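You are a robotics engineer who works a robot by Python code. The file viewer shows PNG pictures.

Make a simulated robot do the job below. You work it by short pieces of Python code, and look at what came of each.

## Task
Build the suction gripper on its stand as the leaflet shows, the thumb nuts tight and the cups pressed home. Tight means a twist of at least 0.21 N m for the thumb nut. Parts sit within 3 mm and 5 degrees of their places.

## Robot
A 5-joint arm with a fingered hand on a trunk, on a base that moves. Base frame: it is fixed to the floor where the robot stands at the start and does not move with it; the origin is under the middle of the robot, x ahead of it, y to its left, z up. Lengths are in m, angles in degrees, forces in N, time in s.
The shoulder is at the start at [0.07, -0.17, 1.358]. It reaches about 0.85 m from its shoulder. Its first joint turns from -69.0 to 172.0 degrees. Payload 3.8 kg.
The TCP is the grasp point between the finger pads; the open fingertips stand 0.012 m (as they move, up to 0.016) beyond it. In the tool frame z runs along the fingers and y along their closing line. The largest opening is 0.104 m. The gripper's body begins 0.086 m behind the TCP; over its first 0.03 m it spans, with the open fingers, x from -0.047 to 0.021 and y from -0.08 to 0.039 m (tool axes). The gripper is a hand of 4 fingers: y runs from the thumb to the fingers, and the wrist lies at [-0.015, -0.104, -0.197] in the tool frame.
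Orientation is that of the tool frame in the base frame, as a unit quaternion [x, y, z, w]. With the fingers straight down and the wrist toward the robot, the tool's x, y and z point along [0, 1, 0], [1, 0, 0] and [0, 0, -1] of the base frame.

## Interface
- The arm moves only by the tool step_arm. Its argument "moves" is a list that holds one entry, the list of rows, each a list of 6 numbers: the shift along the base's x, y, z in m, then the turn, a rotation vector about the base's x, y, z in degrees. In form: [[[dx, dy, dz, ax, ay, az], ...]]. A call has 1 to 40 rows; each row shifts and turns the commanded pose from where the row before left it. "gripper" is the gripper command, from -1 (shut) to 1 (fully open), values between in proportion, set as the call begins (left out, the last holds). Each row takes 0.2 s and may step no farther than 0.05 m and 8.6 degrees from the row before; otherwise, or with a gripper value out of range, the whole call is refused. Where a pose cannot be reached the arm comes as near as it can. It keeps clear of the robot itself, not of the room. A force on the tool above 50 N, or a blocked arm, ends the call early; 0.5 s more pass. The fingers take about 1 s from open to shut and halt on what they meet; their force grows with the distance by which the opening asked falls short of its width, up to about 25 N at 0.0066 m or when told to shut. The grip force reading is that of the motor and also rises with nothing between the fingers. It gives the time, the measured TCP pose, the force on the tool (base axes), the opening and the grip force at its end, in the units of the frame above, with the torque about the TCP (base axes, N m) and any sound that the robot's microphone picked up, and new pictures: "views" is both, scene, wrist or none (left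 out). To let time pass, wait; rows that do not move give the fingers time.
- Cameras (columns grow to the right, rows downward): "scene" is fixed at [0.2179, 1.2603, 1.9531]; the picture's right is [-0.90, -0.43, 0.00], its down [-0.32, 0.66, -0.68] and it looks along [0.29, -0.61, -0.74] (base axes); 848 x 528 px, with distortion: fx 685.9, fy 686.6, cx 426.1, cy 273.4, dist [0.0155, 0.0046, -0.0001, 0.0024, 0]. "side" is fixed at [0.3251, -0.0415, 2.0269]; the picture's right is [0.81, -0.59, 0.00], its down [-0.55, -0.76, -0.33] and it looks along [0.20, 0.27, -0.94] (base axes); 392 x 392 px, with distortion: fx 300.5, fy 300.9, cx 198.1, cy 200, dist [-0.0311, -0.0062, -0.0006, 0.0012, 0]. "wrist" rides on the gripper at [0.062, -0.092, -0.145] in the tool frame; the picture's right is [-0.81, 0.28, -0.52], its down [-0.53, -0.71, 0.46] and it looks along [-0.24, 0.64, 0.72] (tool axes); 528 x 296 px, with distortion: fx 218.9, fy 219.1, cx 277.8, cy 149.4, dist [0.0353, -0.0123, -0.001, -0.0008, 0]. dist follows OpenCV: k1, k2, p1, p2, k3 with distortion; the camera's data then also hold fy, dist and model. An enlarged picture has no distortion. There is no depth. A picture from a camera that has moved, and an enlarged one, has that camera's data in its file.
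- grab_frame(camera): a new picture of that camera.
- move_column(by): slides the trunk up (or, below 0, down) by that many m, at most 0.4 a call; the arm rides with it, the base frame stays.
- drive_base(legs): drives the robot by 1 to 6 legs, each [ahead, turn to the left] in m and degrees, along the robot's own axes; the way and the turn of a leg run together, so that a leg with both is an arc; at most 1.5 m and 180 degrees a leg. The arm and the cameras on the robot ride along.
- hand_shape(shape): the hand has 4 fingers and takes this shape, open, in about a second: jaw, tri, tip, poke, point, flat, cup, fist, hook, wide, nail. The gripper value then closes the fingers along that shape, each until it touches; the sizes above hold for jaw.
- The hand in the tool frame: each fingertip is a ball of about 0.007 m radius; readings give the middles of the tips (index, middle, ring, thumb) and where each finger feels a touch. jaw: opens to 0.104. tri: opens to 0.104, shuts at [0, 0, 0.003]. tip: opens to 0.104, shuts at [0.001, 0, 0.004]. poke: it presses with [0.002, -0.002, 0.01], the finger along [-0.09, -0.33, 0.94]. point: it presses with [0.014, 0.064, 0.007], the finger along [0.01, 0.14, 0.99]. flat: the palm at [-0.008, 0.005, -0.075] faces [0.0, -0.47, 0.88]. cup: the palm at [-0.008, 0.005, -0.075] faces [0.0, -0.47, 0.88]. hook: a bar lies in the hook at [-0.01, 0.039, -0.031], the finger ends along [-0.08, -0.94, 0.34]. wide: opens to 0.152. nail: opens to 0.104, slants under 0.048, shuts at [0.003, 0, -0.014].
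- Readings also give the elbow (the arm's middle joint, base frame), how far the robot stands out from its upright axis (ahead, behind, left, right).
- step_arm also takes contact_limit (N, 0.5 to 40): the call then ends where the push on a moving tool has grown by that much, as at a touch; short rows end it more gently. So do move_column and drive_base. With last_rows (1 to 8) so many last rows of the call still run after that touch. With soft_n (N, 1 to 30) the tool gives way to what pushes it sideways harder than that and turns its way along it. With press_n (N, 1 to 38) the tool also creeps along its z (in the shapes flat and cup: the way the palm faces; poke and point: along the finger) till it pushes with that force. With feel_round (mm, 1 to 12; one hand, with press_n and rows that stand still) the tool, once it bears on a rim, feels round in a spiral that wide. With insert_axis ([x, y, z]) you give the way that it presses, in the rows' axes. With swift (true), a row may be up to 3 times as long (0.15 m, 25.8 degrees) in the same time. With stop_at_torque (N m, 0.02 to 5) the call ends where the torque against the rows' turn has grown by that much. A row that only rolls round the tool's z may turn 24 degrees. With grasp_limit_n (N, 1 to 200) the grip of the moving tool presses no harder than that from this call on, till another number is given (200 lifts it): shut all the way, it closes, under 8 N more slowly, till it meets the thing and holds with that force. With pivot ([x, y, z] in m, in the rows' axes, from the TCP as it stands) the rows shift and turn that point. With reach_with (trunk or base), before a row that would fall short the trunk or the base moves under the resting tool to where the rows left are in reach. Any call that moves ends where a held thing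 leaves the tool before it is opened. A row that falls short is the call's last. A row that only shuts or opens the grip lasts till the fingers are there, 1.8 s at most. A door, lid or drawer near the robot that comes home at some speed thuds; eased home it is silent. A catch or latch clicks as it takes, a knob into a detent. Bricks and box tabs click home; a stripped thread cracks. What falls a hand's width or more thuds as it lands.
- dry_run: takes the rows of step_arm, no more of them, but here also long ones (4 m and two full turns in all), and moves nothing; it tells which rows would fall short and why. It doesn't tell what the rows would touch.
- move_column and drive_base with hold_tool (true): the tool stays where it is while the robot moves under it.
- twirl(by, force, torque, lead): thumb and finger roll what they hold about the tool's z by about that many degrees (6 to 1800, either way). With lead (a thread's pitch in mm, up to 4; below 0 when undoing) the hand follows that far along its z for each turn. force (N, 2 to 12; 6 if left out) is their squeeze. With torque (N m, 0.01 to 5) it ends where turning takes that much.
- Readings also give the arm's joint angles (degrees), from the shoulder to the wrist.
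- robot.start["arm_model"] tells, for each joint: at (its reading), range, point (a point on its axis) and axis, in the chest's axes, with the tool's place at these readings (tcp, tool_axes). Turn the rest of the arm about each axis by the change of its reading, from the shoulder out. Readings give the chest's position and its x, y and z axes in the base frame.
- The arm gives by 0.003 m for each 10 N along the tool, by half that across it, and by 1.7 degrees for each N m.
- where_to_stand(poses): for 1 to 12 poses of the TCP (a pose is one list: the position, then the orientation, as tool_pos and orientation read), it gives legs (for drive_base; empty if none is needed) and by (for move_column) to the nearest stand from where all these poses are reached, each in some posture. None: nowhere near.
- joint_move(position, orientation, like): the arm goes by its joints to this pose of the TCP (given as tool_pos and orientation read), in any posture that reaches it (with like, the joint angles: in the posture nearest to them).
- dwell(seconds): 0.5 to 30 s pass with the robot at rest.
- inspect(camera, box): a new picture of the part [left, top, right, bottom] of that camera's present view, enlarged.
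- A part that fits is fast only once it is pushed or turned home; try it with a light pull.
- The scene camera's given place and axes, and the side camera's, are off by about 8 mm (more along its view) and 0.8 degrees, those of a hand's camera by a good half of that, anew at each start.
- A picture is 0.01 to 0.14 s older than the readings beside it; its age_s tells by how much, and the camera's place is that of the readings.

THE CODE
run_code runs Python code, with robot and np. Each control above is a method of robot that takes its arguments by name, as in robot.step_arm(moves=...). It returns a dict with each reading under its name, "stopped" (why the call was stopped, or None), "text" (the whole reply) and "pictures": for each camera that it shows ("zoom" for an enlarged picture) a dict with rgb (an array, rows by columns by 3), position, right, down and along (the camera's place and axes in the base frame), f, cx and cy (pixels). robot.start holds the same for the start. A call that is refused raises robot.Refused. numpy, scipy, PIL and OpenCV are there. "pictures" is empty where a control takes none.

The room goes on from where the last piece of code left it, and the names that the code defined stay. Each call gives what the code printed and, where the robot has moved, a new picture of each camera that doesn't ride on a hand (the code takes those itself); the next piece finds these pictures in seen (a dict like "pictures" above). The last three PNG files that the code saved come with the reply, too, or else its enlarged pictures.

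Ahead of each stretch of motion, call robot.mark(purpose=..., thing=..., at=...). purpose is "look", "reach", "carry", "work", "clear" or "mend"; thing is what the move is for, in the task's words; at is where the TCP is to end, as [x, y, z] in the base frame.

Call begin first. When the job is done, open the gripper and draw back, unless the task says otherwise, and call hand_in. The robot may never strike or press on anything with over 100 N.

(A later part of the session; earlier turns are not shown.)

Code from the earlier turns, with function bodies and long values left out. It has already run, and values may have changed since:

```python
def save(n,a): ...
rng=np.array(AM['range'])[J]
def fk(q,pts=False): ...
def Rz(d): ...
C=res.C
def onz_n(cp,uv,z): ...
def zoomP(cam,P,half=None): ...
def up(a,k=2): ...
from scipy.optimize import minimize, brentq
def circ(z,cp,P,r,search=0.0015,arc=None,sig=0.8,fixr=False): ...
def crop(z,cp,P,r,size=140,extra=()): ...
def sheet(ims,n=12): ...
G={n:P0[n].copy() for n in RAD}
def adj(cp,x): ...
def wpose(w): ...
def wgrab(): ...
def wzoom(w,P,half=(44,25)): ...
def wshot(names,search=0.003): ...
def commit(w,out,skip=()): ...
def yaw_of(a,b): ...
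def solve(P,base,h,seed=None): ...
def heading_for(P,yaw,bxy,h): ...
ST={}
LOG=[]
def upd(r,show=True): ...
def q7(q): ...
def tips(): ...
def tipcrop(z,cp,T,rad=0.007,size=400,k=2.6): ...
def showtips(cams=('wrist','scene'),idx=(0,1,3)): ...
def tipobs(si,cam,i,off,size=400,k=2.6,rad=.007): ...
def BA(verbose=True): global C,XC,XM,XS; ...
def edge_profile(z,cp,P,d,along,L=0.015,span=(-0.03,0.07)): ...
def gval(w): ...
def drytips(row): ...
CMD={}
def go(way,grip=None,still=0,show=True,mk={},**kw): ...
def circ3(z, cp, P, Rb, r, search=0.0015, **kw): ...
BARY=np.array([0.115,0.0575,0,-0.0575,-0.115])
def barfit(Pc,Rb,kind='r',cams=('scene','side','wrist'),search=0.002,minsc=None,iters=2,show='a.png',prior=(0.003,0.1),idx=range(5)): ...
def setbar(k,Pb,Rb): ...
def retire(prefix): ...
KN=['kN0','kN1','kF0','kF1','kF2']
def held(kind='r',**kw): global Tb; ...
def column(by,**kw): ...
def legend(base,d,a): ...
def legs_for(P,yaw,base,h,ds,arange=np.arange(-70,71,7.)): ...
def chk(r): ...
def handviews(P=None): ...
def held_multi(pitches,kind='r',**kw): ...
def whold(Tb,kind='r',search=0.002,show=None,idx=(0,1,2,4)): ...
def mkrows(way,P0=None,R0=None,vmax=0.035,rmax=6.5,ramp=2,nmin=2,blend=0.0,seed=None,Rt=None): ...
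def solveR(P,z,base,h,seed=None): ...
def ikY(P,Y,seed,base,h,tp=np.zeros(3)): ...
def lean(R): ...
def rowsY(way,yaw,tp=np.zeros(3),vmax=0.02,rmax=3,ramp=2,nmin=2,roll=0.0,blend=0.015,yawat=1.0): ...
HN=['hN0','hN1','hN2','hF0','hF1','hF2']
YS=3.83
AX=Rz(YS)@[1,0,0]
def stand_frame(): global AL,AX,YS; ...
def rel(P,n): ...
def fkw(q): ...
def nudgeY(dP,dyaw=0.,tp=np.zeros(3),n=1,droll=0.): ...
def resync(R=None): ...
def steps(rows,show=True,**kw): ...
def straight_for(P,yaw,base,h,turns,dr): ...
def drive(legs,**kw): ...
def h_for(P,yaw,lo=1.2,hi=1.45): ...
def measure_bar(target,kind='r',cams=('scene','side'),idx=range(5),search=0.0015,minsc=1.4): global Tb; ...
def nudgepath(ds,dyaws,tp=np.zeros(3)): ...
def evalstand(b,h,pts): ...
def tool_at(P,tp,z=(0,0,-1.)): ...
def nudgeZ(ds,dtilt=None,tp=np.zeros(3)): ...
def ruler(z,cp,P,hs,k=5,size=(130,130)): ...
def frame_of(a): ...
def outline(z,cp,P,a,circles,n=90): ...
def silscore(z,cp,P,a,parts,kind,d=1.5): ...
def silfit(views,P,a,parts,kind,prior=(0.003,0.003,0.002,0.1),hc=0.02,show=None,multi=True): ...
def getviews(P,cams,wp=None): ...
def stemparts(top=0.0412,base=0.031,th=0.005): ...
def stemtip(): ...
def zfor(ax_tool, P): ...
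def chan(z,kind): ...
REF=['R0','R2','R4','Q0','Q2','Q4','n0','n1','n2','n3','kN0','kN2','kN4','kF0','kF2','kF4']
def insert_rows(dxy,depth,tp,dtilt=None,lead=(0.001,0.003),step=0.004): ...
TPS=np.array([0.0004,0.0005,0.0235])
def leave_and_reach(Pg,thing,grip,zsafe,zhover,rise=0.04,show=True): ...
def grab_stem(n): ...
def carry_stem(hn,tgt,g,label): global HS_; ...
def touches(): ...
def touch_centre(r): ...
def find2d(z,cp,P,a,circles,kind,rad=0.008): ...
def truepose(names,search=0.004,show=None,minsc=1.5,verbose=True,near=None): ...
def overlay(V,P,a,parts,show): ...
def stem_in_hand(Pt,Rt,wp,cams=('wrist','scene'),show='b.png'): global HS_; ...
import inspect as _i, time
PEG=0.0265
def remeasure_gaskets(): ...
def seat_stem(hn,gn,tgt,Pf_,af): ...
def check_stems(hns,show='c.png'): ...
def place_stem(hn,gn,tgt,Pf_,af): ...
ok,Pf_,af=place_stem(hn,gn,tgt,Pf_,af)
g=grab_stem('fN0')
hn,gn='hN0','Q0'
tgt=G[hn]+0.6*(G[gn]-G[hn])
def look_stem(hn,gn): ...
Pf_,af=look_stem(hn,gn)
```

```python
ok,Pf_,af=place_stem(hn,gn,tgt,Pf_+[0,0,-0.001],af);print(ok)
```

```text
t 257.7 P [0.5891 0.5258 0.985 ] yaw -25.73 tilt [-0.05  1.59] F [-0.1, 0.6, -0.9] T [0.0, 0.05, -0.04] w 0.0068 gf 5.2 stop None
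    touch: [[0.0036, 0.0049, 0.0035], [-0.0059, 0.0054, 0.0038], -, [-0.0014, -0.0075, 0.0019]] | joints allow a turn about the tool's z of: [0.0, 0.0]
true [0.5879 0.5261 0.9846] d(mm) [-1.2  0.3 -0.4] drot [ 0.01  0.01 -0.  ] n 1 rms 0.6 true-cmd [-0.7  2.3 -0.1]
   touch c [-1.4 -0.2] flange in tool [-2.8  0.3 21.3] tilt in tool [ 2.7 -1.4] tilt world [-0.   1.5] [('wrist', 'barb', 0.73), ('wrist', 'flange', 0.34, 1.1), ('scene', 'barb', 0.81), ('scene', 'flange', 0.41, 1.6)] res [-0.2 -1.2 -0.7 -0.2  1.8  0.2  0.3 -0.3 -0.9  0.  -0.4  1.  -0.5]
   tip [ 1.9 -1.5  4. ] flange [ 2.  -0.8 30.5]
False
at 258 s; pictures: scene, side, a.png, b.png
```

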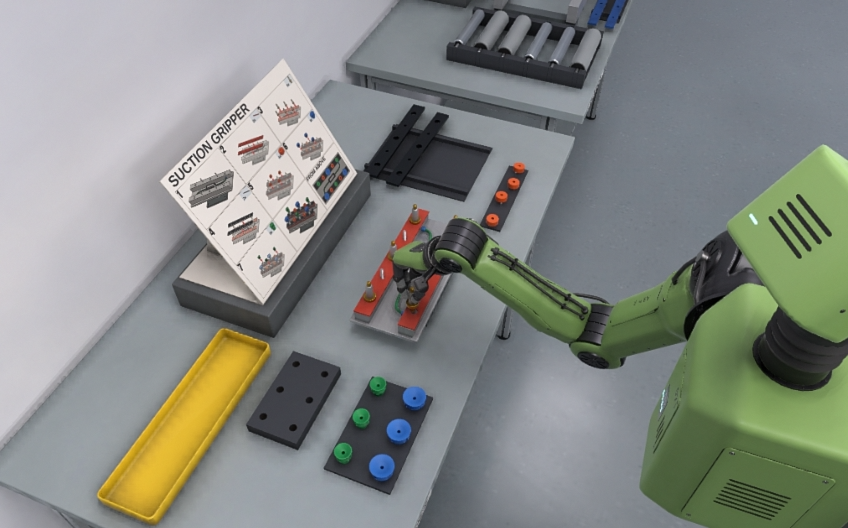

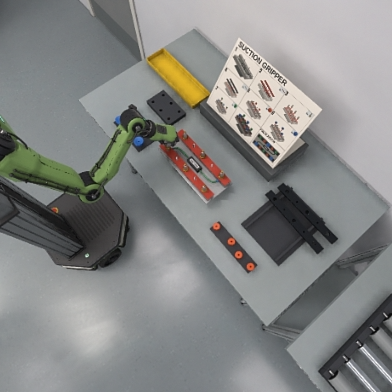

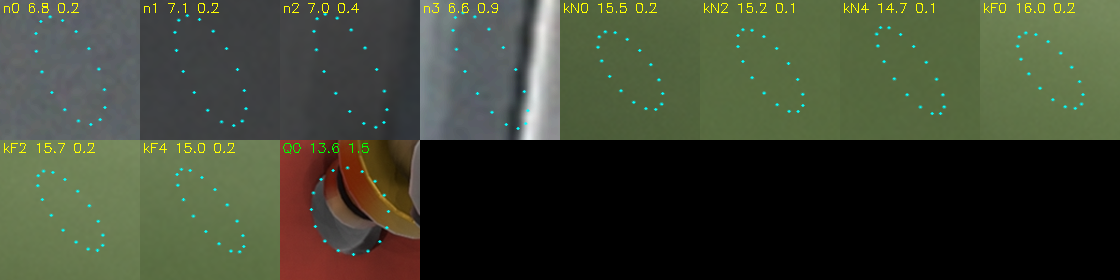

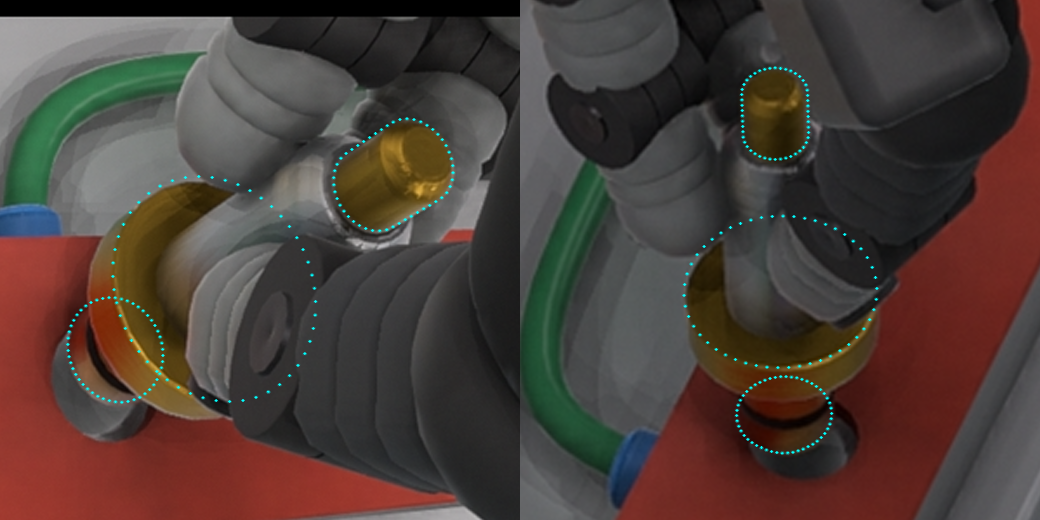

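```python
tip=Pf_-af*PEG;d=(tgt-tip)*[1,1,0];z0=ST['P'][2]
ds=[d*0.6,d+[0,0,-0.0003]]+[d+[0,0,-z] for z in (0.002,0.005,0.009,0.013,0.017,0.020,0.023)]
r=steps(nudgeZ(ds,None,stemtip()),contact_limit=4);print('down',z0-ST['P'][2])
Pf_,af=look_stem(hn,gn) if z0-ST['P'][2]<0.012 else stem_in_hand(ST['P'],ST['R'],None);print(rel(Pf_,hn))
```

```text
t 260.0 P [0.586  0.5246 0.9638] yaw -24.49 tilt [0.14 1.05] F [-0.3, 0.8, 2.9] T [0.0, 0.01, 0.03] w 0.0054 gf 8.0 stop None
    touch: [[0.0033, 0.0026, 0.0038], [-0.0062, 0.0041, 0.004], -, [-0.0012, -0.0069, 0.0029]] | joints allow a turn about the tool's z of: [0.0, 0.0]
down 0.021199999999999997
   touch c [-2.3 -0.8] flange in tool [-2.3  0.8 22.3] tilt in tool [ 1.4 -0.5] tilt world [0.  0.4] [('wrist', 'barb', 0.71), ('wrist', 'flange', 0.28, 1.4), ('scene', 'barb', 0.73), ('scene', 'flange', 0.34, 1.8)] res [-1.5  0.3 -1.3  1.   0.3 -7.2 -0.2 -7.2  0.7  2.4 -0.1  0.5 -0.2]
[ 0.8 -2.3  8.8]
at 260 s; pictures: scene, side, b.png
```

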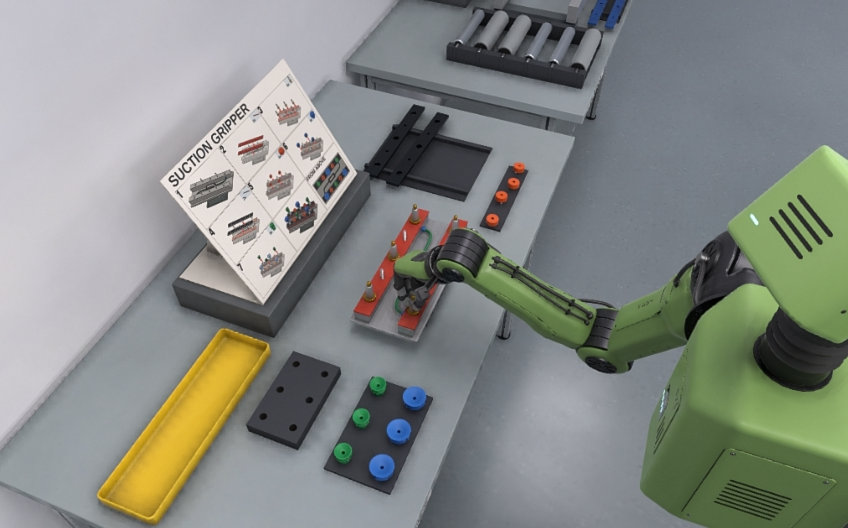

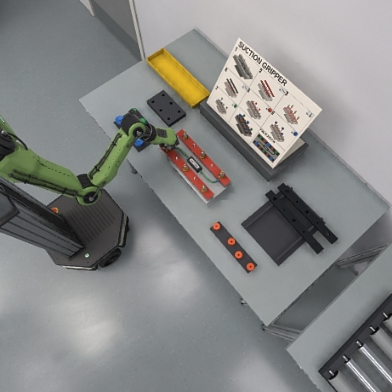

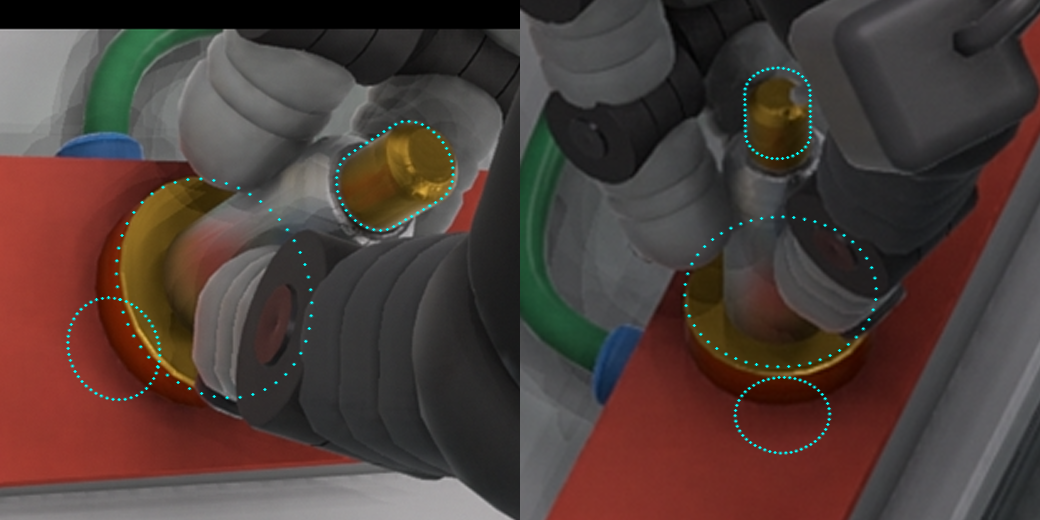

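```python
REF.remove('Q0')
print(BARY,KN,HN)
for k in G:
    if k[0] in 'kns': print(k,G[k].round(4))
```

```text
[ 0.115   0.0575  0.     -0.0575 -0.115 ] ['kN0', 'kN1', 'kF0', 'kF1', 'kF2'] ['hN0', 'hN1', 'hN2', 'hF0', 'hF1', 'hF2']
kN0 [0.8263 0.1104 0.8748]
kN1 [0.8276 0.0529 0.8748]
kN2 [ 0.8289 -0.0047  0.8748]
kN3 [ 0.8301 -0.062   0.8749]
kN4 [ 0.8315 -0.1196  0.8748]
kF0 [0.8894 0.1048 0.8748]
kF1 [0.8929 0.0474 0.8748]
kF2 [ 0.8963 -0.0099  0.8749]
kF3 [ 0.8998 -0.0675  0.8747]
kF4 [ 0.903  -0.1247  0.8748]
n0 [0.5636 0.1592 0.8743]
n1 [0.5744 0.0754 0.8743]
n2 [0.565  0.0181 0.8743]
n3 [ 0.5739 -0.0439  0.8743]
at 260 s; pictures: none, as the robot has not moved
```

```python
print(rng)
def stands(P,yaw,h,ths,bxs):
    out=[]
    for th in ths:
        for bx in bxs:
            prev=None;q=None
            for by in np.arange(P[1]-0.8,P[1]+0.45,0.04):
                qq,y,m,Pc=solve(P,(bx,by,th),h,q)
                if m<=0:prev=None;q=None;continue
                q=qq
                if prev is not None and (prev[1]-yaw)*(y-yaw)<=0 and abs(prev[1]-y)<40:
                    t=brentq(lambda t:solve(P,(bx,t,th),h,q)[1]-yaw,prev[0],by,xtol=1e-4);q2,y2,m2,Pc=solve(P,(bx,t,th),h,q)
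                    out.append((bx,t,th,h,m2,q2,(solve(P,(bx,t,th),h+.01,q2)[1]-y2)/10));break
                prev=(by,y)
    return out
t0=time.time()
for nm,P,yaw in(('kN',G['kN2']+[0,0,-0.003],1.3),('kF',G['kF2']+[0,0,-0.003],3.4)):
    for h in(1.18,1.25,1.32):
        o=stands(P,yaw,h,[0,20,40,60,80,95],[0.15])
        print(nm,h,[(round(s[1],2),s[2],round(s[4]),s[5].round(0).tolist()) for s in o])
print(time.time()-t0)
```

```text
[[ -66.  170.]
 [ -23.  147.]
 [   2.  144.]
 [-115.  115.]
 [-172.  172.]]
kN 1.18 [(0.14, 0, 22, [42.0, -1.0, 80.0, -85.0, -1.0]), (0.02, 20, 23, [34.0, 11.0, 93.0, -92.0, 15.0]), (-0.12, 40, 19, [31.0, 22.0, 96.0, -96.0, 33.0]), (-0.28, 60, 19, [32.0, 31.0, 87.0, -96.0, 47.0]), (-0.45, 80, 27, [40.0, 41.0, 63.0, -88.0, 56.0]), (-0.54, 95, 35, [49.0, 50.0, 37.0, -76.0, 58.0])]
kN 1.25 [(0.14, 0, 22, [37.0, -1.0, 73.0, -73.0, -1.0]), (0.03, 20, 34, [29.0, 11.0, 87.0, -80.0, 16.0]), (-0.1, 40, 30, [24.0, 22.0, 91.0, -85.0, 35.0]), (-0.26, 60, 29, [25.0, 31.0, 83.0, -86.0, 51.0]), (-0.44, 80, 36, [35.0, 39.0, 58.0, -79.0, 60.0])]
kN 1.32 [(0.14, 0, 22, [35.0, -1.0, 63.0, -61.0, -1.0]), (0.04, 20, 34, [25.0, 11.0, 78.0, -68.0, 17.0]), (-0.08, 40, 42, [19.0, 23.0, 84.0, -73.0, 37.0]), (-0.24, 60, 40, [19.0, 31.0, 78.0, -75.0, 54.0]), (-0.41, 80, 45, [29.0, 38.0, 53.0, -70.0, 63.0])]
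kF 1.18 [(0.12, 0, 21, [55.0, -2.0, 53.0, -71.0, -2.0]), (-0.0, 20, 33, [45.0, 10.0, 72.0, -81.0, 12.0]), (-0.14, 40, 30, [41.0, 21.0, 75.0, -85.0, 27.0]), (-0.3, 60, 32, [43.0, 32.0, 66.0, -83.0, 40.0]), (-0.44, 80, 40, [50.0, 44.0, 42.0, -74.0, 47.0])]
kF 1.25 [(0.12, 0, 21, [53.0, -2.0, 43.0, -59.0, -2.0]), (0.0, 20, 33, [41.0, 10.0, 65.0, -70.0, 12.0]), (-0.13, 40, 40, [36.0, 21.0, 70.0, -75.0, 29.0]), (-0.29, 60, 41, [38.0, 31.0, 61.0, -74.0, 43.0]), (-0.43, 80, 32, [47.0, 42.0, 34.0, -63.0, 50.0])]
kF 1.32 [(0.01, 20, 33, [40.0, 10.0, 53.0, -57.0, 13.0]), (-0.11, 40, 44, [33.0, 21.0, 61.0, -63.0, 30.0]), (-0.26, 60, 51, [33.0, 31.0, 53.0, -63.0, 45.0]), (-0.4, 80, 22, [44.0, 41.0, 24.0, -51.0, 52.0])]
21.229233980178833
at 260 s; pictures: none, as the robot has not moved
```

```python
def by_for(P,yaw,bx,th,h,y0,seed):
    q=np.array(seed,float);ys=[y0,y0+0.02];es=[]
    for y in ys:
        q,yy,m,Pc=solve(P,(bx,y,th),h,q);es.append(yy-yaw)
    for _ in range(5):
        y=ys[-1]-es[-1]*(ys[-1]-ys[-2])/(es[-1]-es[-2]);y=np.clip(y,ys[-1]-.08,ys[-1]+.08);q,yy,m,Pc=solve(P,(bx,y,th),h,q);ys.append(y);es.append(yy-yaw)
        if abs(es[-1])<0.005:break
    if abs(es[-1])>0.05:m=-99
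    el=fk(q,True)[2][2];elw=Rz(th)@el+[bx,y,h]
    return y,m,q,Pc,elw,(solve(P,(bx,y,th),h+.01,q)[1]-yy)/10
for nm,P,yaw in(('kN',G['kN2']+[0,0,-0.003],1.3),('kF',G['kF2']+[0,0,-0.003],3.4)):
    for bx in (0.15,0.18):
      for th in (90,94):
        for h in(1.14,1.19,1.24):
            y,m,q,Pc,el,dh=by_for(P,yaw,bx,th,h,-0.5,[49,50,37,-76,58])
            print(nm,bx,th,h,'y %.3f m %.0f'%(y,m),q.round(0),el.round(2),'%.3f'%dh)
for nm in('hN1','hF1'):
    for bx in (0.10,0.13):
      for th in (94,98):
        for h in(1.27,1.34):
            y,m,q,Pc,el,dh=by_for(G[nm]+[0,0,0.016],YS,bx,th,h,0.0,[25,45,80,-85,70])
            print(nm,bx,th,h,'y %.3f m %.0f'%(y,m),q.round(0),el.round(2),'%.3f'%dh)
for L in LOG[::-1]:
    if L.get('shape')=='tri' and L['gripper_width']>0.02: print(L['gripper_width'],L['fingertips'])
```

```text
kN 0.15 90 1.14 y -0.515 m 29 [ 48.  48.  50. -86.  55.] [ 0.57 -0.26  1.01] -0.012
kN 0.15 90 1.19 y -0.514 m 36 [ 45.  46.  45. -79.  58.] [ 0.57 -0.26  1.05] 0.033
kN 0.15 90 1.24 y -0.507 m 39 [ 42.  45.  41. -73.  61.] [ 0.56 -0.25  1.08] 0.082
kN 0.15 94 1.14 y -0.537 m 32 [ 50.  51.  43. -83.  55.] [ 0.56 -0.25  1.03] -0.010
kN 0.15 94 1.19 y -0.536 m 36 [ 48.  49.  38. -76.  58.] [ 0.56 -0.25  1.06] 0.042
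kN 0.15 94 1.24 y -0.527 m 31 [ 45.  48.  33. -69.  61.] [ 0.55 -0.25  1.1 ] 0.103
kN 0.18 90 1.14 y -0.523 m 24 [ 45.  46.  57. -91.  58.] [ 0.6  -0.27  1.  ] -0.013
kN 0.18 90 1.19 y -0.522 m 30 [ 42.  45.  53. -85.  61.] [ 0.59 -0.27  1.03] 0.030
kN 0.18 90 1.24 y -0.515 m 37 [ 38.  43.  50. -78.  64.] [ 0.58 -0.27  1.07] 0.074
kN 0.18 94 1.14 y -0.548 m 27 [ 47.  49.  50. -88.  58.] [ 0.59 -0.27  1.01] -0.014
kN 0.18 94 1.19 y -0.547 m 34 [ 44.  47.  46. -81.  61.] [ 0.58 -0.27  1.05] 0.033
kN 0.18 94 1.24 y -0.540 m 39 [ 41.  46.  41. -75.  64.] [ 0.57 -0.26  1.08] 0.084
kF 0.15 90 1.14 y -0.489 m 29 [ 57.  52.  31. -72.  45.] [ 0.59 -0.23  1.05] 0.007
kF 0.15 90 1.19 y -0.485 m 23 [ 55.  51.  25. -64.  48.] [ 0.58 -0.22  1.09] 0.088
kF 0.15 90 1.24 y -0.471 m 15 [ 53.  50.  17. -55.  49.] [ 0.58 -0.21  1.13] 0.266
kF 0.15 94 1.14 y -0.502 m 23 [ 59.  56.  25. -68.  45.] [ 0.58 -0.22  1.07] 0.028
kF 0.15 94 1.19 y -0.495 m 16 [ 57.  55.  18. -60.  47.] [ 0.58 -0.21  1.11] 0.160
kF 0.15 94 1.24 y -0.477 m 7 [ 56.  54.   9. -50.  49.] [ 0.57 -0.19  1.15] 0.771
kF 0.18 90 1.14 y -0.510 m 37 [ 54.  50.  39. -78.  49.] [ 0.61 -0.25  1.03] -0.005
kF 0.18 90 1.19 y -0.507 m 32 [ 51.  49.  34. -70.  52.] [ 0.6  -0.24  1.07] 0.050
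kF 0.18 90 1.24 y -0.498 m 26 [ 48.  47.  28. -63.  54.] [ 0.6  -0.24  1.11] 0.122
kF 0.18 94 1.14 y -0.527 m 31 [ 55.  53.  33. -74.  49.] [ 0.6  -0.24  1.05] 0.004
kF 0.18 94 1.19 y -0.523 m 25 [ 53.  52.  27. -67.  52.] [ 0.6  -0.24  1.09] 0.077
kF 0.18 94 1.24 y -0.511 m 18 [ 51.  50.  20. -58.  54.] [ 0.59 -0.22  1.13] 0.198
hN1 0.1 94 1.27 y 0.260 m -99 [ -28.   55.  150. -155.  104.] [0.55 0.29 1.08] 0.102
hN1 0.1 94 1.34 y 0.136 m -99 [ -22.   47.  137. -130.  100.] [0.51 0.18 1.11] 0.115
hN1 0.1 98 1.27 y 0.183 m -99 [ -17.   56.  135. -157.   97.] [0.54 0.29 1.08] -4.551
hN1 0.1 98 1.34 y 0.083 m -99 [ -18.   48.  130. -129.  100.] [0.51 0.17 1.11] 0.120
hN1 0.13 94 1.27 y 0.362 m -99 [-103.   92.  178. -118.  181.] [0.63 0.47 1.24] -0.972
hN1 0.13 94 1.34 y 0.108 m -99 [ -18.   45.  134. -127.   98.] [0.54 0.16 1.1 ] 0.129
hN1 0.13 98 1.27 y 0.208 m -99 [ -11.   47.  134. -172.  128.] [0.54 0.32 1.04] 0.347
hN1 0.13 98 1.34 y 0.082 m -99 [ -17.   46.  132. -130.  100.] [0.54 0.17 1.11] 0.127
hF1 0.1 94 1.27 y -0.129 m -99 [ 36.  44.  63. -94.  69.] [0.49 0.14 1.09] 0.033
hF1 0.1 94 1.34 y -0.120 m -99 [ 31.  42.  58. -85.  72.] [0.48 0.13 1.14] 0.101
hF1 0.1 98 1.27 y -0.159 m -99 [ 39.  47.  55. -90.  69.] [0.48 0.14 1.11] 0.031
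hF1 0.1 98 1.34 y -0.159 m 37 [ 36.  44.  48. -78.  70.] [0.47 0.13 1.16] 0.102
hF1 0.13 94 1.27 y 0.260 m -99 [ -22.   56.  130. -158.  118.] [0.58 0.32 1.08] 0.699
hF1 0.13 94 1.34 y -0.114 m -99 [ 27.  41.  67. -91.  76.] [0.51 0.13 1.13] 0.110
hF1 0.13 98 1.27 y -0.170 m 23 [ 37.  45.  61. -92.  68.] [0.5  0.12 1.1 ] 0.032
hF1 0.13 98 1.34 y -0.158 m 31 [ 32.  43.  56. -84.  72.] [0.49 0.12 1.14] 0.101
0.0278 [[0.0092, 0.0207, 0.0039], [-0.0087, 0.0212, 0.0037], [-0.0251, -0.0068, -0.055], [-0.0002, -0.0218, 0.0029]]
0.0278 [[0.0092, 0.0207, 0.0039], [-0.0087, 0.0212, 0.0037], [-0.0251, -0.0068, -0.055], [-0.0002, -0.0218, 0.0029]]
0.0278 [[0.0092, 0.0207, 0.0039], [-0.0087, 0.0212, 0.0037], [-0.0251, -0.0068, -0.055], [-0.0002, -0.0218, 0.0029]]
0.0286 [[0.0095, 0.0211, 0.0037], [-0.0086, 0.0211, 0.0039], [-0.025, -0.0076, -0.0555], [-0.0002, -0.0218, 0.0032]]
0.0282 [[0.0095, 0.0211, 0.0037], [-0.0086, 0.0211, 0.0039], [-0.0249, -0.0068, -0.0564], [0.0002, -0.0217, 0.0036]]
0.0273 [[0.0095, 0.0207, 0.0043], [-0.0094, 0.0217, 0.0042], [-0.0246, -0.0076, -0.0564], [0.0003, -0.0222, 0.0027]]
0.0273 [[0.0095, 0.0207, 0.0043], [-0.0094, 0.0217, 0.0042], [-0.0246, -0.0076, -0.0564], [0.0003, -0.0222, 0.0027]]
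0.0278 [[0.0089, 0.0204, 0.0036], [-0.0075, 0.0209, 0.0037], [-0.0248, -0.0068, -0.0551], [0.0002, -0.0223, 0.0024]]
0.0278 [[0.0089, 0.0204, 0.0036], [-0.0075, 0.0209, 0.0037], [-0.0248, -0.0068, -0.0551], [0.0002, -0.0223, 0.0024]]
0.0282 [[0.0089, 0.0204, 0.0036], [-0.0083, 0.0224, 0.0037], [-0.0249, -0.0074, -0.0569], [0.0002, -0.0223, 0.0024]]
0.0271 [[0.0088, 0.0219, 0.0043], [-0.0078, 0.0205, 0.0042], [-0.025, -0.007, -0.0566], [-0.0004, -0.0224, 0.0031]]
0.0272 [[0.0088, 0.0219, 0.0043], [-0.0078, 0.0205, 0.0042], [-0.025, -0.007, -0.0566], [-0.0004, -0.0224, 0.0031]]
0.0297 [[0.0078, 0.0215, 0.0039], [-0.0081, 0.0212, 0.0043], [-0.0248, -0.0064, -0.0549], [0.0002, -0.0213, 0.0022]]
0.0297 [[0.0078, 0.0215, 0.0039], [-0.0081, 0.0212, 0.0043], [-0.0248, -0.0064, -0.0549], [0.0002, -0.0213, 0.0022]]
0.0297 [[0.0078, 0.0215, 0.0039], [-0.0081, 0.0212, 0.0043], [-0.0248, -0.0064, -0.0549], [0.0002, -0.0213, 0.0022]]
0.0971 [[0.0071, 0.0568, 0.0041], [-0.0087, 0.0587, 0.0041], [-0.0248, -0.0064, -0.0549], [-0.0005, -0.0594, 0.002]]
0.0952 [[0.0082, 0.056, 0.0037], [-0.0083, 0.0551, 0.0039], [-0.0248, -0.0064, -0.0549], [0.0009, -0.0579, 0.0029]]
0.0273 [[0.0087, 0.0212, 0.0049], [-0.008, 0.0221, 0.004], [-0.025, -0.0051, -0.0638], [-0.0003, -0.0228, 0.0029]]
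0.0273 [[0.0087, 0.022, 0.005], [-0.008, 0.0221, 0.004], [-0.025, -0.0051, -0.0638], [-0.0003, -0.0228, 0.0029]]
0.0272 [[0.0093, 0.0218, 0.0045], [-0.008, 0.0221, 0.004], [-0.0255, -0.0064, -0.0601], [-0.0003, -0.0228, 0.0029]]
0.0377 [[0.0085, 0.0265, 0.0041], [-0.0086, 0.0255, 0.0036], [-0.025, -0.0071, -0.0567], [0.0002, -0.0282, 0.0035]]
0.0417 [[0.0087, 0.0272, 0.0045], [-0.009, 0.0278, 0.0041], [-0.0257, -0.0072, -0.0553], [0.0007, -0.0293, 0.0026]]
0.0445 [[0.0075, 0.0283, 0.0046], [-0.0085, 0.0293, 0.0031], [-0.0247, -0.0067, -0.0567], [0.0007, -0.0298, 0.0031]]
0.0227 [[0.0079, 0.017, 0.0041], [-0.0087, 0.0176, 0.0031], [-0.0251, -0.0041, -0.0662], [0.0007, -0.0184, 0.0033]]
0.0227 [[0.0079, 0.017, 0.0041], [-0.0087, 0.0176, 0.0031], [-0.0251, -0.0041, -0.0662], [0.0007, -0.0184, 0.0033]]
0.0332 [[0.0089, 0.0219, 0.0045], [-0.009, 0.0218, 0.0034], [-0.0246, -0.0074, -0.0559], [-0.0002, -0.0245, 0.0027]]
0.0397 [[0.0091, 0.0259, 0.0038], [-0.0091, 0.0246, 0.0024], [-0.0253, -0.0066, -0.0548], [0.0003, -0.0265, 0.0026]]
0.0401 [[0.0091, 0.0259, 0.0038], [-0.0098, 0.0262, 0.0032], [-0.0253, -0.0066, -0.0548], [-0.0006, -0.0269, 0.0025]]
0.1023 [[0.0084, 0.0583, 0.0031], [-0.0096, 0.0585, 0.0034], [-0.0254, -0.007, -0.052], [-0.0001, -0.0602, 0.0022]]
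at 260 s; pictures: none, as the robot has not moved
```

```python
def leg_for(P,yaw,b0,a,h,d0=0.35,seed=(30,44,65,-88,70)):
    q=np.array(seed,float);ds=[d0,d0+0.02];es=[]
    for d in ds:
        q,yy,m,Pc=solve(P,legend(b0,d,a),h,q);es.append(yy-yaw)
    for _ in range(8):
        d=ds[-1]-es[-1]*(ds[-1]-ds[-2])/(es[-1]-es[-2]);d=np.clip(d,ds[-1]-.04,ds[-1]+.04);q,yy,m,Pc=solve(P,legend(b0,d,a),h,q);ds.append(d);es.append(yy-yaw)
        if abs(es[-1])<0.003:break
    if abs(es[-1])>0.05:m=-99
    b=legend(b0,d,a);el=Rz(b[2])@fk(q,True)[2][2]+[b[0],b[1],h]
    return d,b,m,q,Pc,el,(solve(P,b,h+.01,q)[1]-yy)/10
for nm,b0 in(('hN1',(0.16,-0.55,97)),('hN1',(0.15,-0.53,94)),('hF1',(0.18,-0.52,94))):
    for a in(0,4,8):
        for h in(1.28,1.34,1.40):
            d,b,m,q,Pc,el,dh=leg_for(G[nm]+[0,0,0.016],YS,b0,a,h,0.4)
            print(nm,b0,a,h,'d %.3f'%d,np.round(b,3),'m %.0f'%m,q.round(0),Pc.round(2),el.round(2),'%.3f'%dh)
print(robot.start['text'][:1500])
```

```text
hN1 (0.16, -0.55, 97) 0 1.28 d 0.406 [ 0.111 -0.147 97.   ] m 10 [  28.   41.   81. -105.   75.] [ 0.49 -0.55 -0.33] [0.47 0.11 1.07] 0.057
hN1 (0.16, -0.55, 97) 0 1.34 d 0.419 [ 0.109 -0.134 97.   ] m 18 [ 22.  39.  78. -97.  79.] [ 0.48 -0.55 -0.39] [0.47 0.11 1.11] 0.127
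hN1 (0.16, -0.55, 97) 0 1.4 d 0.444 [ 0.106 -0.109 97.   ] m 25 [ 15.  38.  76. -90.  83.] [ 0.46 -0.55 -0.45] [0.46 0.1  1.15] 0.221
hN1 (0.16, -0.55, 97) 4 1.28 d 0.366 [  0.103  -0.189 101.   ] m 16 [ 32.  43.  69. -99.  74.] [ 0.49 -0.6  -0.33] [0.45 0.11 1.09] 0.046
hN1 (0.16, -0.55, 97) 4 1.34 d 0.377 [  0.101  -0.178 101.   ] m 23 [ 27.  41.  66. -92.  78.] [ 0.48 -0.59 -0.39] [0.45 0.11 1.13] 0.112
hN1 (0.16, -0.55, 97) 4 1.4 d 0.398 [  0.098  -0.156 101.   ] m 31 [ 22.  40.  62. -84.  82.] [ 0.46 -0.59 -0.45] [0.44 0.11 1.17] 0.196
hN1 (0.16, -0.55, 97) 8 1.28 d 0.334 [  0.096  -0.222 105.   ] m 22 [ 37.  46.  59. -93.  73.] [ 0.48 -0.64 -0.33] [0.43 0.11 1.11] 0.041
hN1 (0.16, -0.55, 97) 8 1.34 d 0.344 [  0.094  -0.213 105.   ] m 29 [ 32.  44.  54. -86.  77.] [ 0.47 -0.64 -0.39] [0.43 0.11 1.15] 0.107
hN1 (0.16, -0.55, 97) 8 1.4 d 0.364 [  0.091  -0.193 105.   ] m 37 [ 28.  42.  49. -78.  81.] [ 0.45 -0.64 -0.45] [0.42 0.12 1.19] 0.188
hN1 (0.15, -0.53, 94) 0 1.28 d 0.422 [ 0.121 -0.109 94.   ] m 6 [  24.   39.   90. -109.   75.] [ 0.49 -0.51 -0.33] [0.49 0.12 1.05] 0.070
hN1 (0.15, -0.53, 94) 0 1.34 d 0.438 [ 0.119 -0.093 94.   ] m 13 [  17.   38.   88. -102.   80.] [ 0.47 -0.51 -0.39] [0.49 0.11 1.09] 0.148
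hN1 (0.15, -0.53, 94) 0 1.4 d 0.468 [ 0.117 -0.063 94.   ] m 21 [  9.  37.  87. -94.  85.] [ 0.44 -0.51 -0.45] [0.48 0.1  1.14] 0.260
hN1 (0.15, -0.53, 94) 4 1.28 d 0.375 [ 0.111 -0.157 98.   ] m 11 [  29.   41.   79. -104.   75.] [ 0.49 -0.56 -0.33] [0.47 0.11 1.07] 0.054
hN1 (0.15, -0.53, 94) 4 1.34 d 0.388 [ 0.109 -0.144 98.   ] m 19 [ 23.  40.  76. -96.  79.] [ 0.48 -0.56 -0.39] [0.47 0.11 1.11] 0.124
hN1 (0.15, -0.53, 94) 4 1.4 d 0.412 [ 0.107 -0.12  98.   ] m 26 [ 16.  39.  73. -89.  83.] [ 0.46 -0.55 -0.45] [0.46 0.1  1.15] 0.217
hN1 (0.15, -0.53, 94) 8 1.28 d 0.336 [  0.103  -0.197 102.   ] m 17 [ 33.  44.  67. -98.  74.] [ 0.49 -0.6  -0.33] [0.45 0.11 1.09] 0.044
hN1 (0.15, -0.53, 94) 8 1.34 d 0.347 [  0.102  -0.187 102.   ] m 24 [ 28.  42.  64. -91.  78.] [ 0.48 -0.6  -0.39] [0.44 0.11 1.13] 0.111
hN1 (0.15, -0.53, 94) 8 1.4 d 0.368 [  0.099  -0.166 102.   ] m 32 [ 23.  40.  60. -83.  82.] [ 0.46 -0.6  -0.45] [0.44 0.11 1.17] 0.194
hF1 (0.18, -0.52, 94) 0 1.28 d 0.390 [ 0.153 -0.131 94.   ] m 16 [ 31.  41.  75. -99.  70.] [ 0.51 -0.57 -0.33] [0.53 0.12 1.08] 0.050
hF1 (0.18, -0.52, 94) 0 1.34 d 0.403 [ 0.152 -0.118 94.   ] m 23 [ 25.  40.  72. -92.  74.] [ 0.5  -0.57 -0.39] [0.52 0.12 1.12] 0.111
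hF1 (0.18, -0.52, 94) 0 1.4 d 0.427 [ 0.15  -0.095 94.   ] m 31 [ 19.  39.  69. -84.  78.] [ 0.47 -0.57 -0.45] [0.52 0.12 1.16] 0.187
hF1 (0.18, -0.52, 94) 4 1.28 d 0.354 [ 0.143 -0.168 98.   ] m 22 [ 35.  44.  63. -93.  70.] [ 0.5  -0.62 -0.33] [0.51 0.12 1.1 ] 0.042
hF1 (0.18, -0.52, 94) 4 1.34 d 0.365 [ 0.142 -0.157 98.   ] m 29 [ 30.  42.  60. -86.  73.] [ 0.49 -0.61 -0.39] [0.5  0.12 1.14] 0.103
hF1 (0.18, -0.52, 94) 4 1.4 d 0.386 [ 0.14  -0.136 98.   ] m 37 [ 25.  40.  56. -78.  77.] [ 0.47 -0.61 -0.45] [0.5  0.12 1.18] 0.175
hF1 (0.18, -0.52, 94) 8 1.28 d 0.326 [  0.135  -0.198 102.   ] m 27 [ 39.  47.  53. -88.  69.] [ 0.49 -0.66 -0.33] [0.49 0.12 1.12] 0.042
hF1 (0.18, -0.52, 94) 8 1.34 d 0.336 [  0.133  -0.187 102.   ] m 35 [ 35.  45.  48. -80.  73.] [ 0.48 -0.66 -0.39] [0.48 0.13 1.16] 0.105
hF1 (0.18, -0.52, 94) 8 1.4 d 0.357 [  0.13   -0.167 102.   ] m 41 [ 31.  43.  43. -72.  76.] [ 0.46 -0.66 -0.45] [0.48 0.13 1.2 ] 0.182
t: 0.0
tool_pos: [0.4982, -0.3297, 1.0268]
orientation: [0.707, 0.707, 0.0, 0.001]
ft_force: [0.1, -0.9, -0.6]
ft_torque: [0.01, -0.04, -0.02]
gripper_width: 0.1037
finger_force: 0.0
shape: jaw
fingertips: [[0.0057, 0.0579, 0.0025], [-0.0114, 0.0594, 0.0044], [-0.0282, 0.059, 0.0], [0.0007, -0.0583, 0.0017]]
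joint angles: [-53.0, 135.5, 0.0, 114.2, 0.0, -24.2, 135.5]
elbow: [0.2794, -0.4083, 1.4807]
trunk travel left (down, up): [-0.81, 0.13]
robot x, y, heading: [-0.0008, 0.0005, 0.2]
stands out: [0.574, 0.272, 0.309, 0.484]
chest position: [-0.0001, 0.0009, 1.3578]
chest axes: [[1.0, 0.0, -0.0001], [0.0, 1.0, 0.0002], [0.0001, -0.0002, 1.0]]
at 260 s; pictures: none, as the robot has not moved
```

```python
robot.mark(purpose='clear',thing='stem in the near rail left hole',at=[CMD['P'][0],CMD['P'][1],1.025])
chk(steps([[0]*6],gripper=gval(0.047)))
chk(go([np.r_[CMD['P'][:2],1.025]],mk=dict(vmax=.03)))
check_stems(['hN0'])
d=robot.grab_frame(camera='side')['pictures']['side']
for px in [(100,20),(135,55),(60,10),(10,100),(10,10),(10,380),(200,385)]:
    uv=(np.array(px)-[d['cx'],d['cy']])/d['f'];print(px,onz_n(C['side'],uv,0).round(2))
z=zoomP('scene',G['kN2']+[0.02,0,0]);save('a.png',up(z['rgb'],1.5) if z['rgb'].shape[1]<900 else z['rgb'])
for bx in(0.15,0.16):
    y,m,q,Pc,el,dh=by_for(G['kN2']+[0,0,-0.003],1.3,bx,96.2,1.21,-0.54,[49,50,37,-76,58]);print(bx,y,m,q.round(0),Pc,el,dh)
```

```text
t 261.6 P [0.5854 0.525  0.9628] yaw -24.59 tilt [0.08 1.14] F [-0.1, -0.2, -0.1] T [0.05, -0.02, 0.0] w 0.0462 gf 0.1 stop None
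    mean force: [-0.16, -0.18, 0.9] | joints allow a turn about the tool's z of: [0.0, 0.0]
t 262.9 P [0.5864 0.5251 1.0279] yaw -25.16 tilt [0.04 0.16] F [0.1, 0.7, -0.2] T [0.02, 0.03, 0.01] w 0.0462 gf 0.2 stop None
    joints allow a turn about the tool's z of: [0.0, 0.0]
    aim [0.586  0.5247 1.025 ] yaw -25.08 err [0.4 0.4 2.9] rows 4 margin 14
hN0 [-0.1 -0.7  9.3] [-0.3  0.7] [0.98, 1.02]
(100, 20) [1.05 2.49 0.  ]
(135, 55) [1.09 1.95 0.  ]
(60, 10) [0.81 2.81 0.  ]
(10, 100) [0.01 2.14 0.  ]
(10, 10) [0.43 3.08 0.  ]
(10, 380) [-0.81  0.28  0.  ]
(200, 385) [ 0.08 -0.4   0.  ]
0.15 -0.5428074158392828 29.89254128986426 [ 48.  50.  32. -71.  59.] [ 0.4617 -0.7331 -0.3382] [ 0.5509 -0.2472  1.0866] 0.07635082142818703
0.16 -0.5481962763163372 32.60427870273051 [ 47.  50.  35. -73.  60.] [ 0.4681 -0.7237 -0.3382] [ 0.5583 -0.2531  1.0808] 0.0687838190533057
at 263 s; pictures: scene, side, c.png, a.png
```

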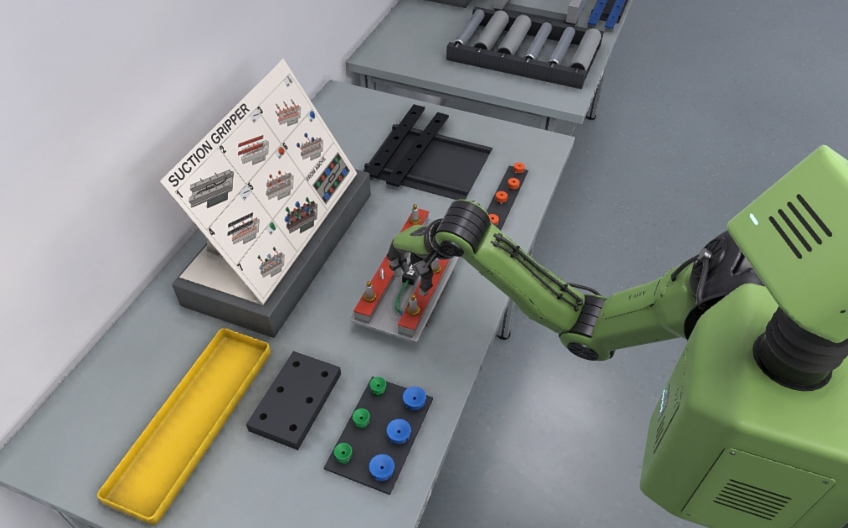

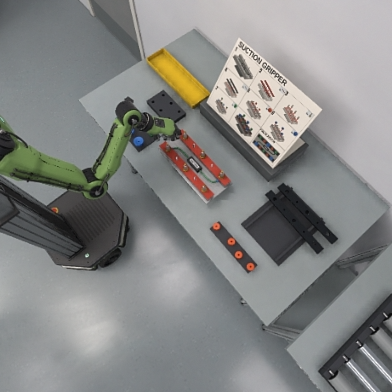

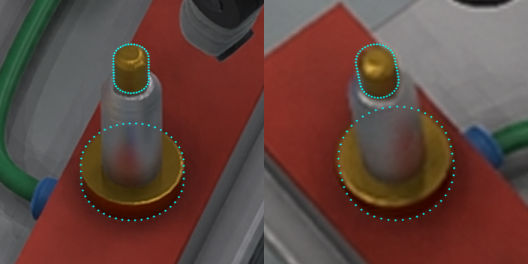

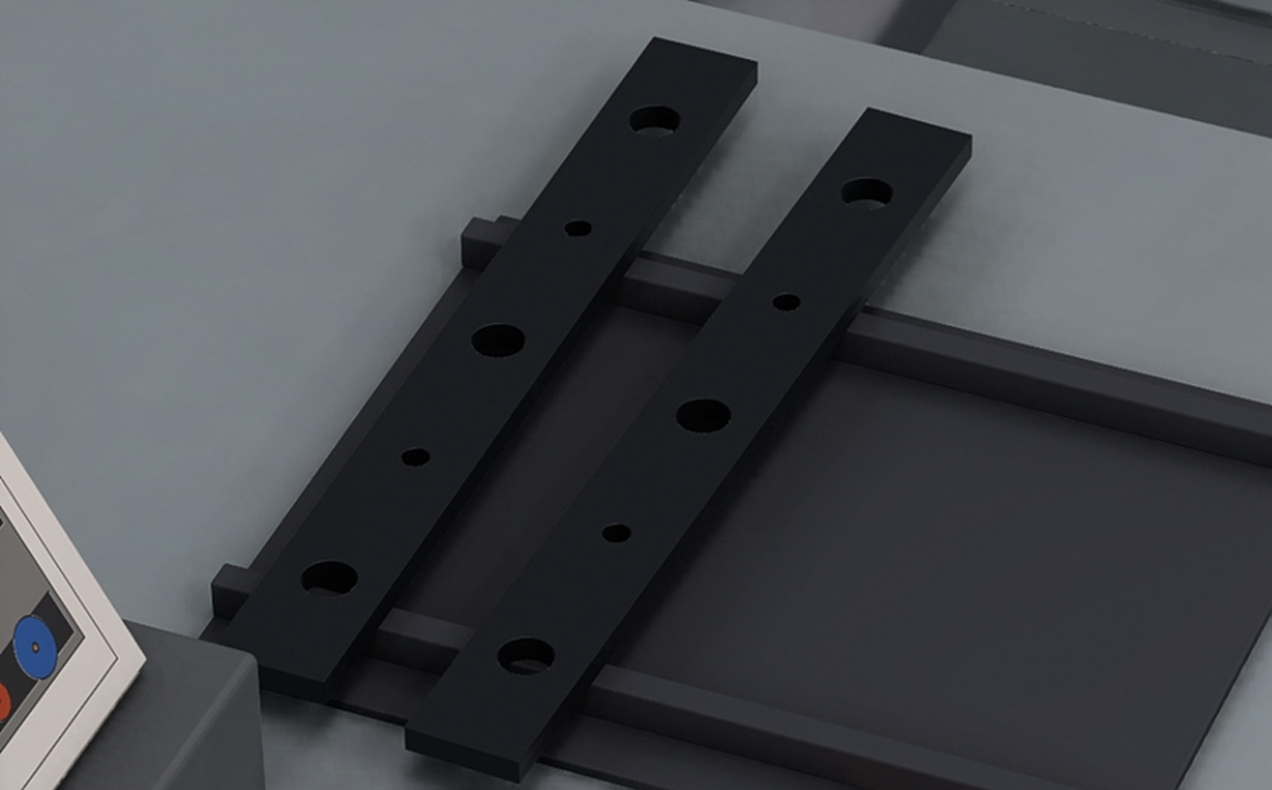

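```python
print({k:G[k][2].round(4) for k in G if k[0]=='r'})
Pk=G['kN2']+[0,0,-0.002]
robot.mark(purpose='reach',thing='first black bar',at=Pk.tolist())
b=ST['base'];chk(drive([[0,96.2-b[2]]]))
b=ST['base'];best=None
for a in np.arange(-3,3.1,0.5):
    d,bb,m,q,Pc,el,dh=leg_for(Pk,1.3,b,a,1.21,-1.31,[47,50,35,-73,60])
    print(a,round(d,3),np.round(bb,3),round(m))
    if m>15 and (best is None or abs(bb[0]-0.16)<best[0]):best=(abs(bb[0]-0.16),d,a)
chk(drive([[best[1],best[2]]]))
for h in (1.19,1.21,1.23):print(h,solve(Pk,ST['base'],h,[47,50,35,-73,60]))
```

```text
{'rN0': np.float64(0.8699), 'rN1': np.float64(0.8699), 'rN2': np.float64(0.8699), 'rN3': np.float64(0.8699), 'rN4': np.float64(0.8699), 'rF0': np.float64(0.8699), 'rF1': np.float64(0.8699), 'rF2': np.float64(0.8699), 'rF3': np.float64(0.8699), 'rF4': np.float64(0.8699), 'rN0_': np.float64(0.8699), 'rN1_': np.float64(0.8699), 'rN2_': np.float64(0.8699), 'rN3_': np.float64(0.87), 'rN4_': np.float64(0.87), 'rF0_': np.float64(0.8699), 'rF1_': np.float64(0.8699), 'rF2_': np.float64(0.87), 'rF3_': np.float64(0.87), 'rF4_': np.float64(0.87)}
t 267.0 P [0.2378 1.3378 1.027 ] yaw 66.93 tilt [ 0.09 -0.14] F [-1.0, -0.3, -0.4] T [0.01, 0.0, -0.01] w 0.0462 gf 0.1 stop None
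    base [ 0.0176  0.7638 97.1804] 1.3396 cmd-read [ 1.4 -0.  -0.8]
-3.0 -1.303 [ 0.147 -0.532 94.18 ] 33
-2.5 -1.309 [ 0.153 -0.538 94.68 ] 34
-2.0 -1.315 [ 0.159 -0.543 95.18 ] 34
-1.5 -1.321 [ 0.166 -0.549 95.68 ] 35
-1.0 -1.327 [ 0.172 -0.554 96.18 ] 36
-0.5 -1.332 [ 0.178 -0.559 96.68 ] 37
0.0 -1.338 [ 0.185 -0.564 97.18 ] 37
0.5 -1.344 [ 0.191 -0.569 97.68 ] 38
1.0 -1.35 [ 0.198 -0.574 98.18 ] 37
1.5 -1.355 [ 0.205 -0.578 98.68 ] 36
2.0 -1.361 [ 0.211 -0.583 99.18 ] 36
2.5 -1.366 [ 0.218 -0.588 99.68 ] 35
3.0 -1.372 [  0.225  -0.592 100.18 ] 34
t 273.4 P [0.4013 0.0282 1.0257] yaw 65.04 tilt [0. 0.] F [0.9, 0.7, -0.3] T [0.01, 0.01, 0.01] w 0.0462 gf 0.1 stop None
    base [ 0.1636 -0.5398 95.3879] 1.3385 cmd-read [0.  1.1 0.5]
1.19 (array([ 45.5687,  49.858 ,  41.0925, -79.8047,  62.8009]), np.float64(-2.1105421041285126), np.float64(35.19530925756186), array([ 0.4703, -0.7127, -0.3172]))
1.21 (array([ 44.7631,  49.0785,  38.6643, -76.3957,  63.0829]), np.float64(-1.2574202658551883), np.float64(36.664333617123866), array([ 0.4703, -0.7127, -0.3372]))
1.23 (array([ 44.1741,  48.2909,  35.8925, -72.5292,  62.8598]), np.float64(0.05908557336846343), np.float64(33.89245268182642), array([ 0.4703, -0.7127, -0.3572]))
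at 273 s; pictures: scene, side
```

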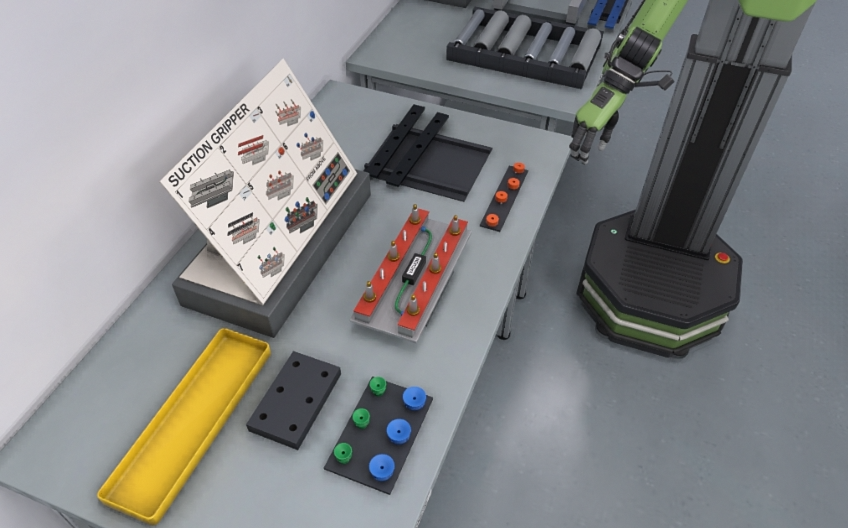

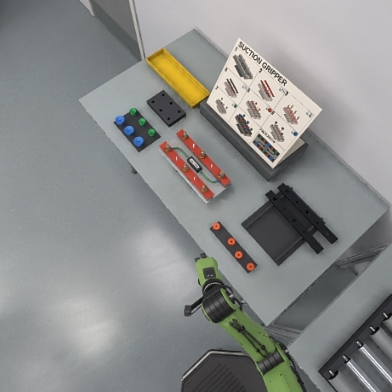

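```python
Pk=G['kN2']+[0,0,-0.002]
hs=h_for(Pk,1.3,1.19,1.30);print('h*',hs)
up_=ST['h']-hs
chk(go([Pk+[0,0,up_]],mk=dict(vmax=.045,rmax=8)))
chk(column(-(up_-0.024)))
Pt,Rt=truepose(['kN0','kN1','kN3','kN4','kF0','kF1','kF2','kF3','kF4','kN2'],show='a.png',minsc=1.3)
print('bar in tool',((G['kN2']-Pt)@Rt*1e3).round(1),'yaw',np.degrees(np.arctan2(Rt[1,1],Rt[0,1])))
save('b.png',handviews())
```

```text
h* 1.2442088199597552
t 276.9 P [ 0.8295 -0.0039  0.9662] yaw 1.30 tilt [-0.08 -0.08] F [-1.0, 0.5, -0.6] T [-0.02, -0.02, -0.01] w 0.0462 gf 0.0 stop None
    joints allow a turn about the tool's z of: [0.0, 0.0]
    aim [ 0.8289 -0.0047  0.967 ] yaw 1.30 err [ 0.6  0.8 -0.8] rows 14 margin 12
t 278.2 P [ 0.8296 -0.0038  0.897 ] yaw 1.21 tilt [ 0.08 -0.08] F [0.2, 0.5, -0.2] T [-0.02, -0.01, 0.03] w 0.0462 gf 0.1 stop None
    h 1.2683 cmd-read [ 0.3 -0.4 -0.7]
true [ 0.8304 -0.0023  0.8968] d(mm) [ 0.8  1.5 -0.2] drot [ 0.03 -0.01  0.04] n 6 rms 0.5 true-cmd [0.4 1.9 0.5]
bar in tool [-2.3 -1.5 22.1] yaw 1.2574648410581122
at 278 s; pictures: scene, side, a.png, b.png
```

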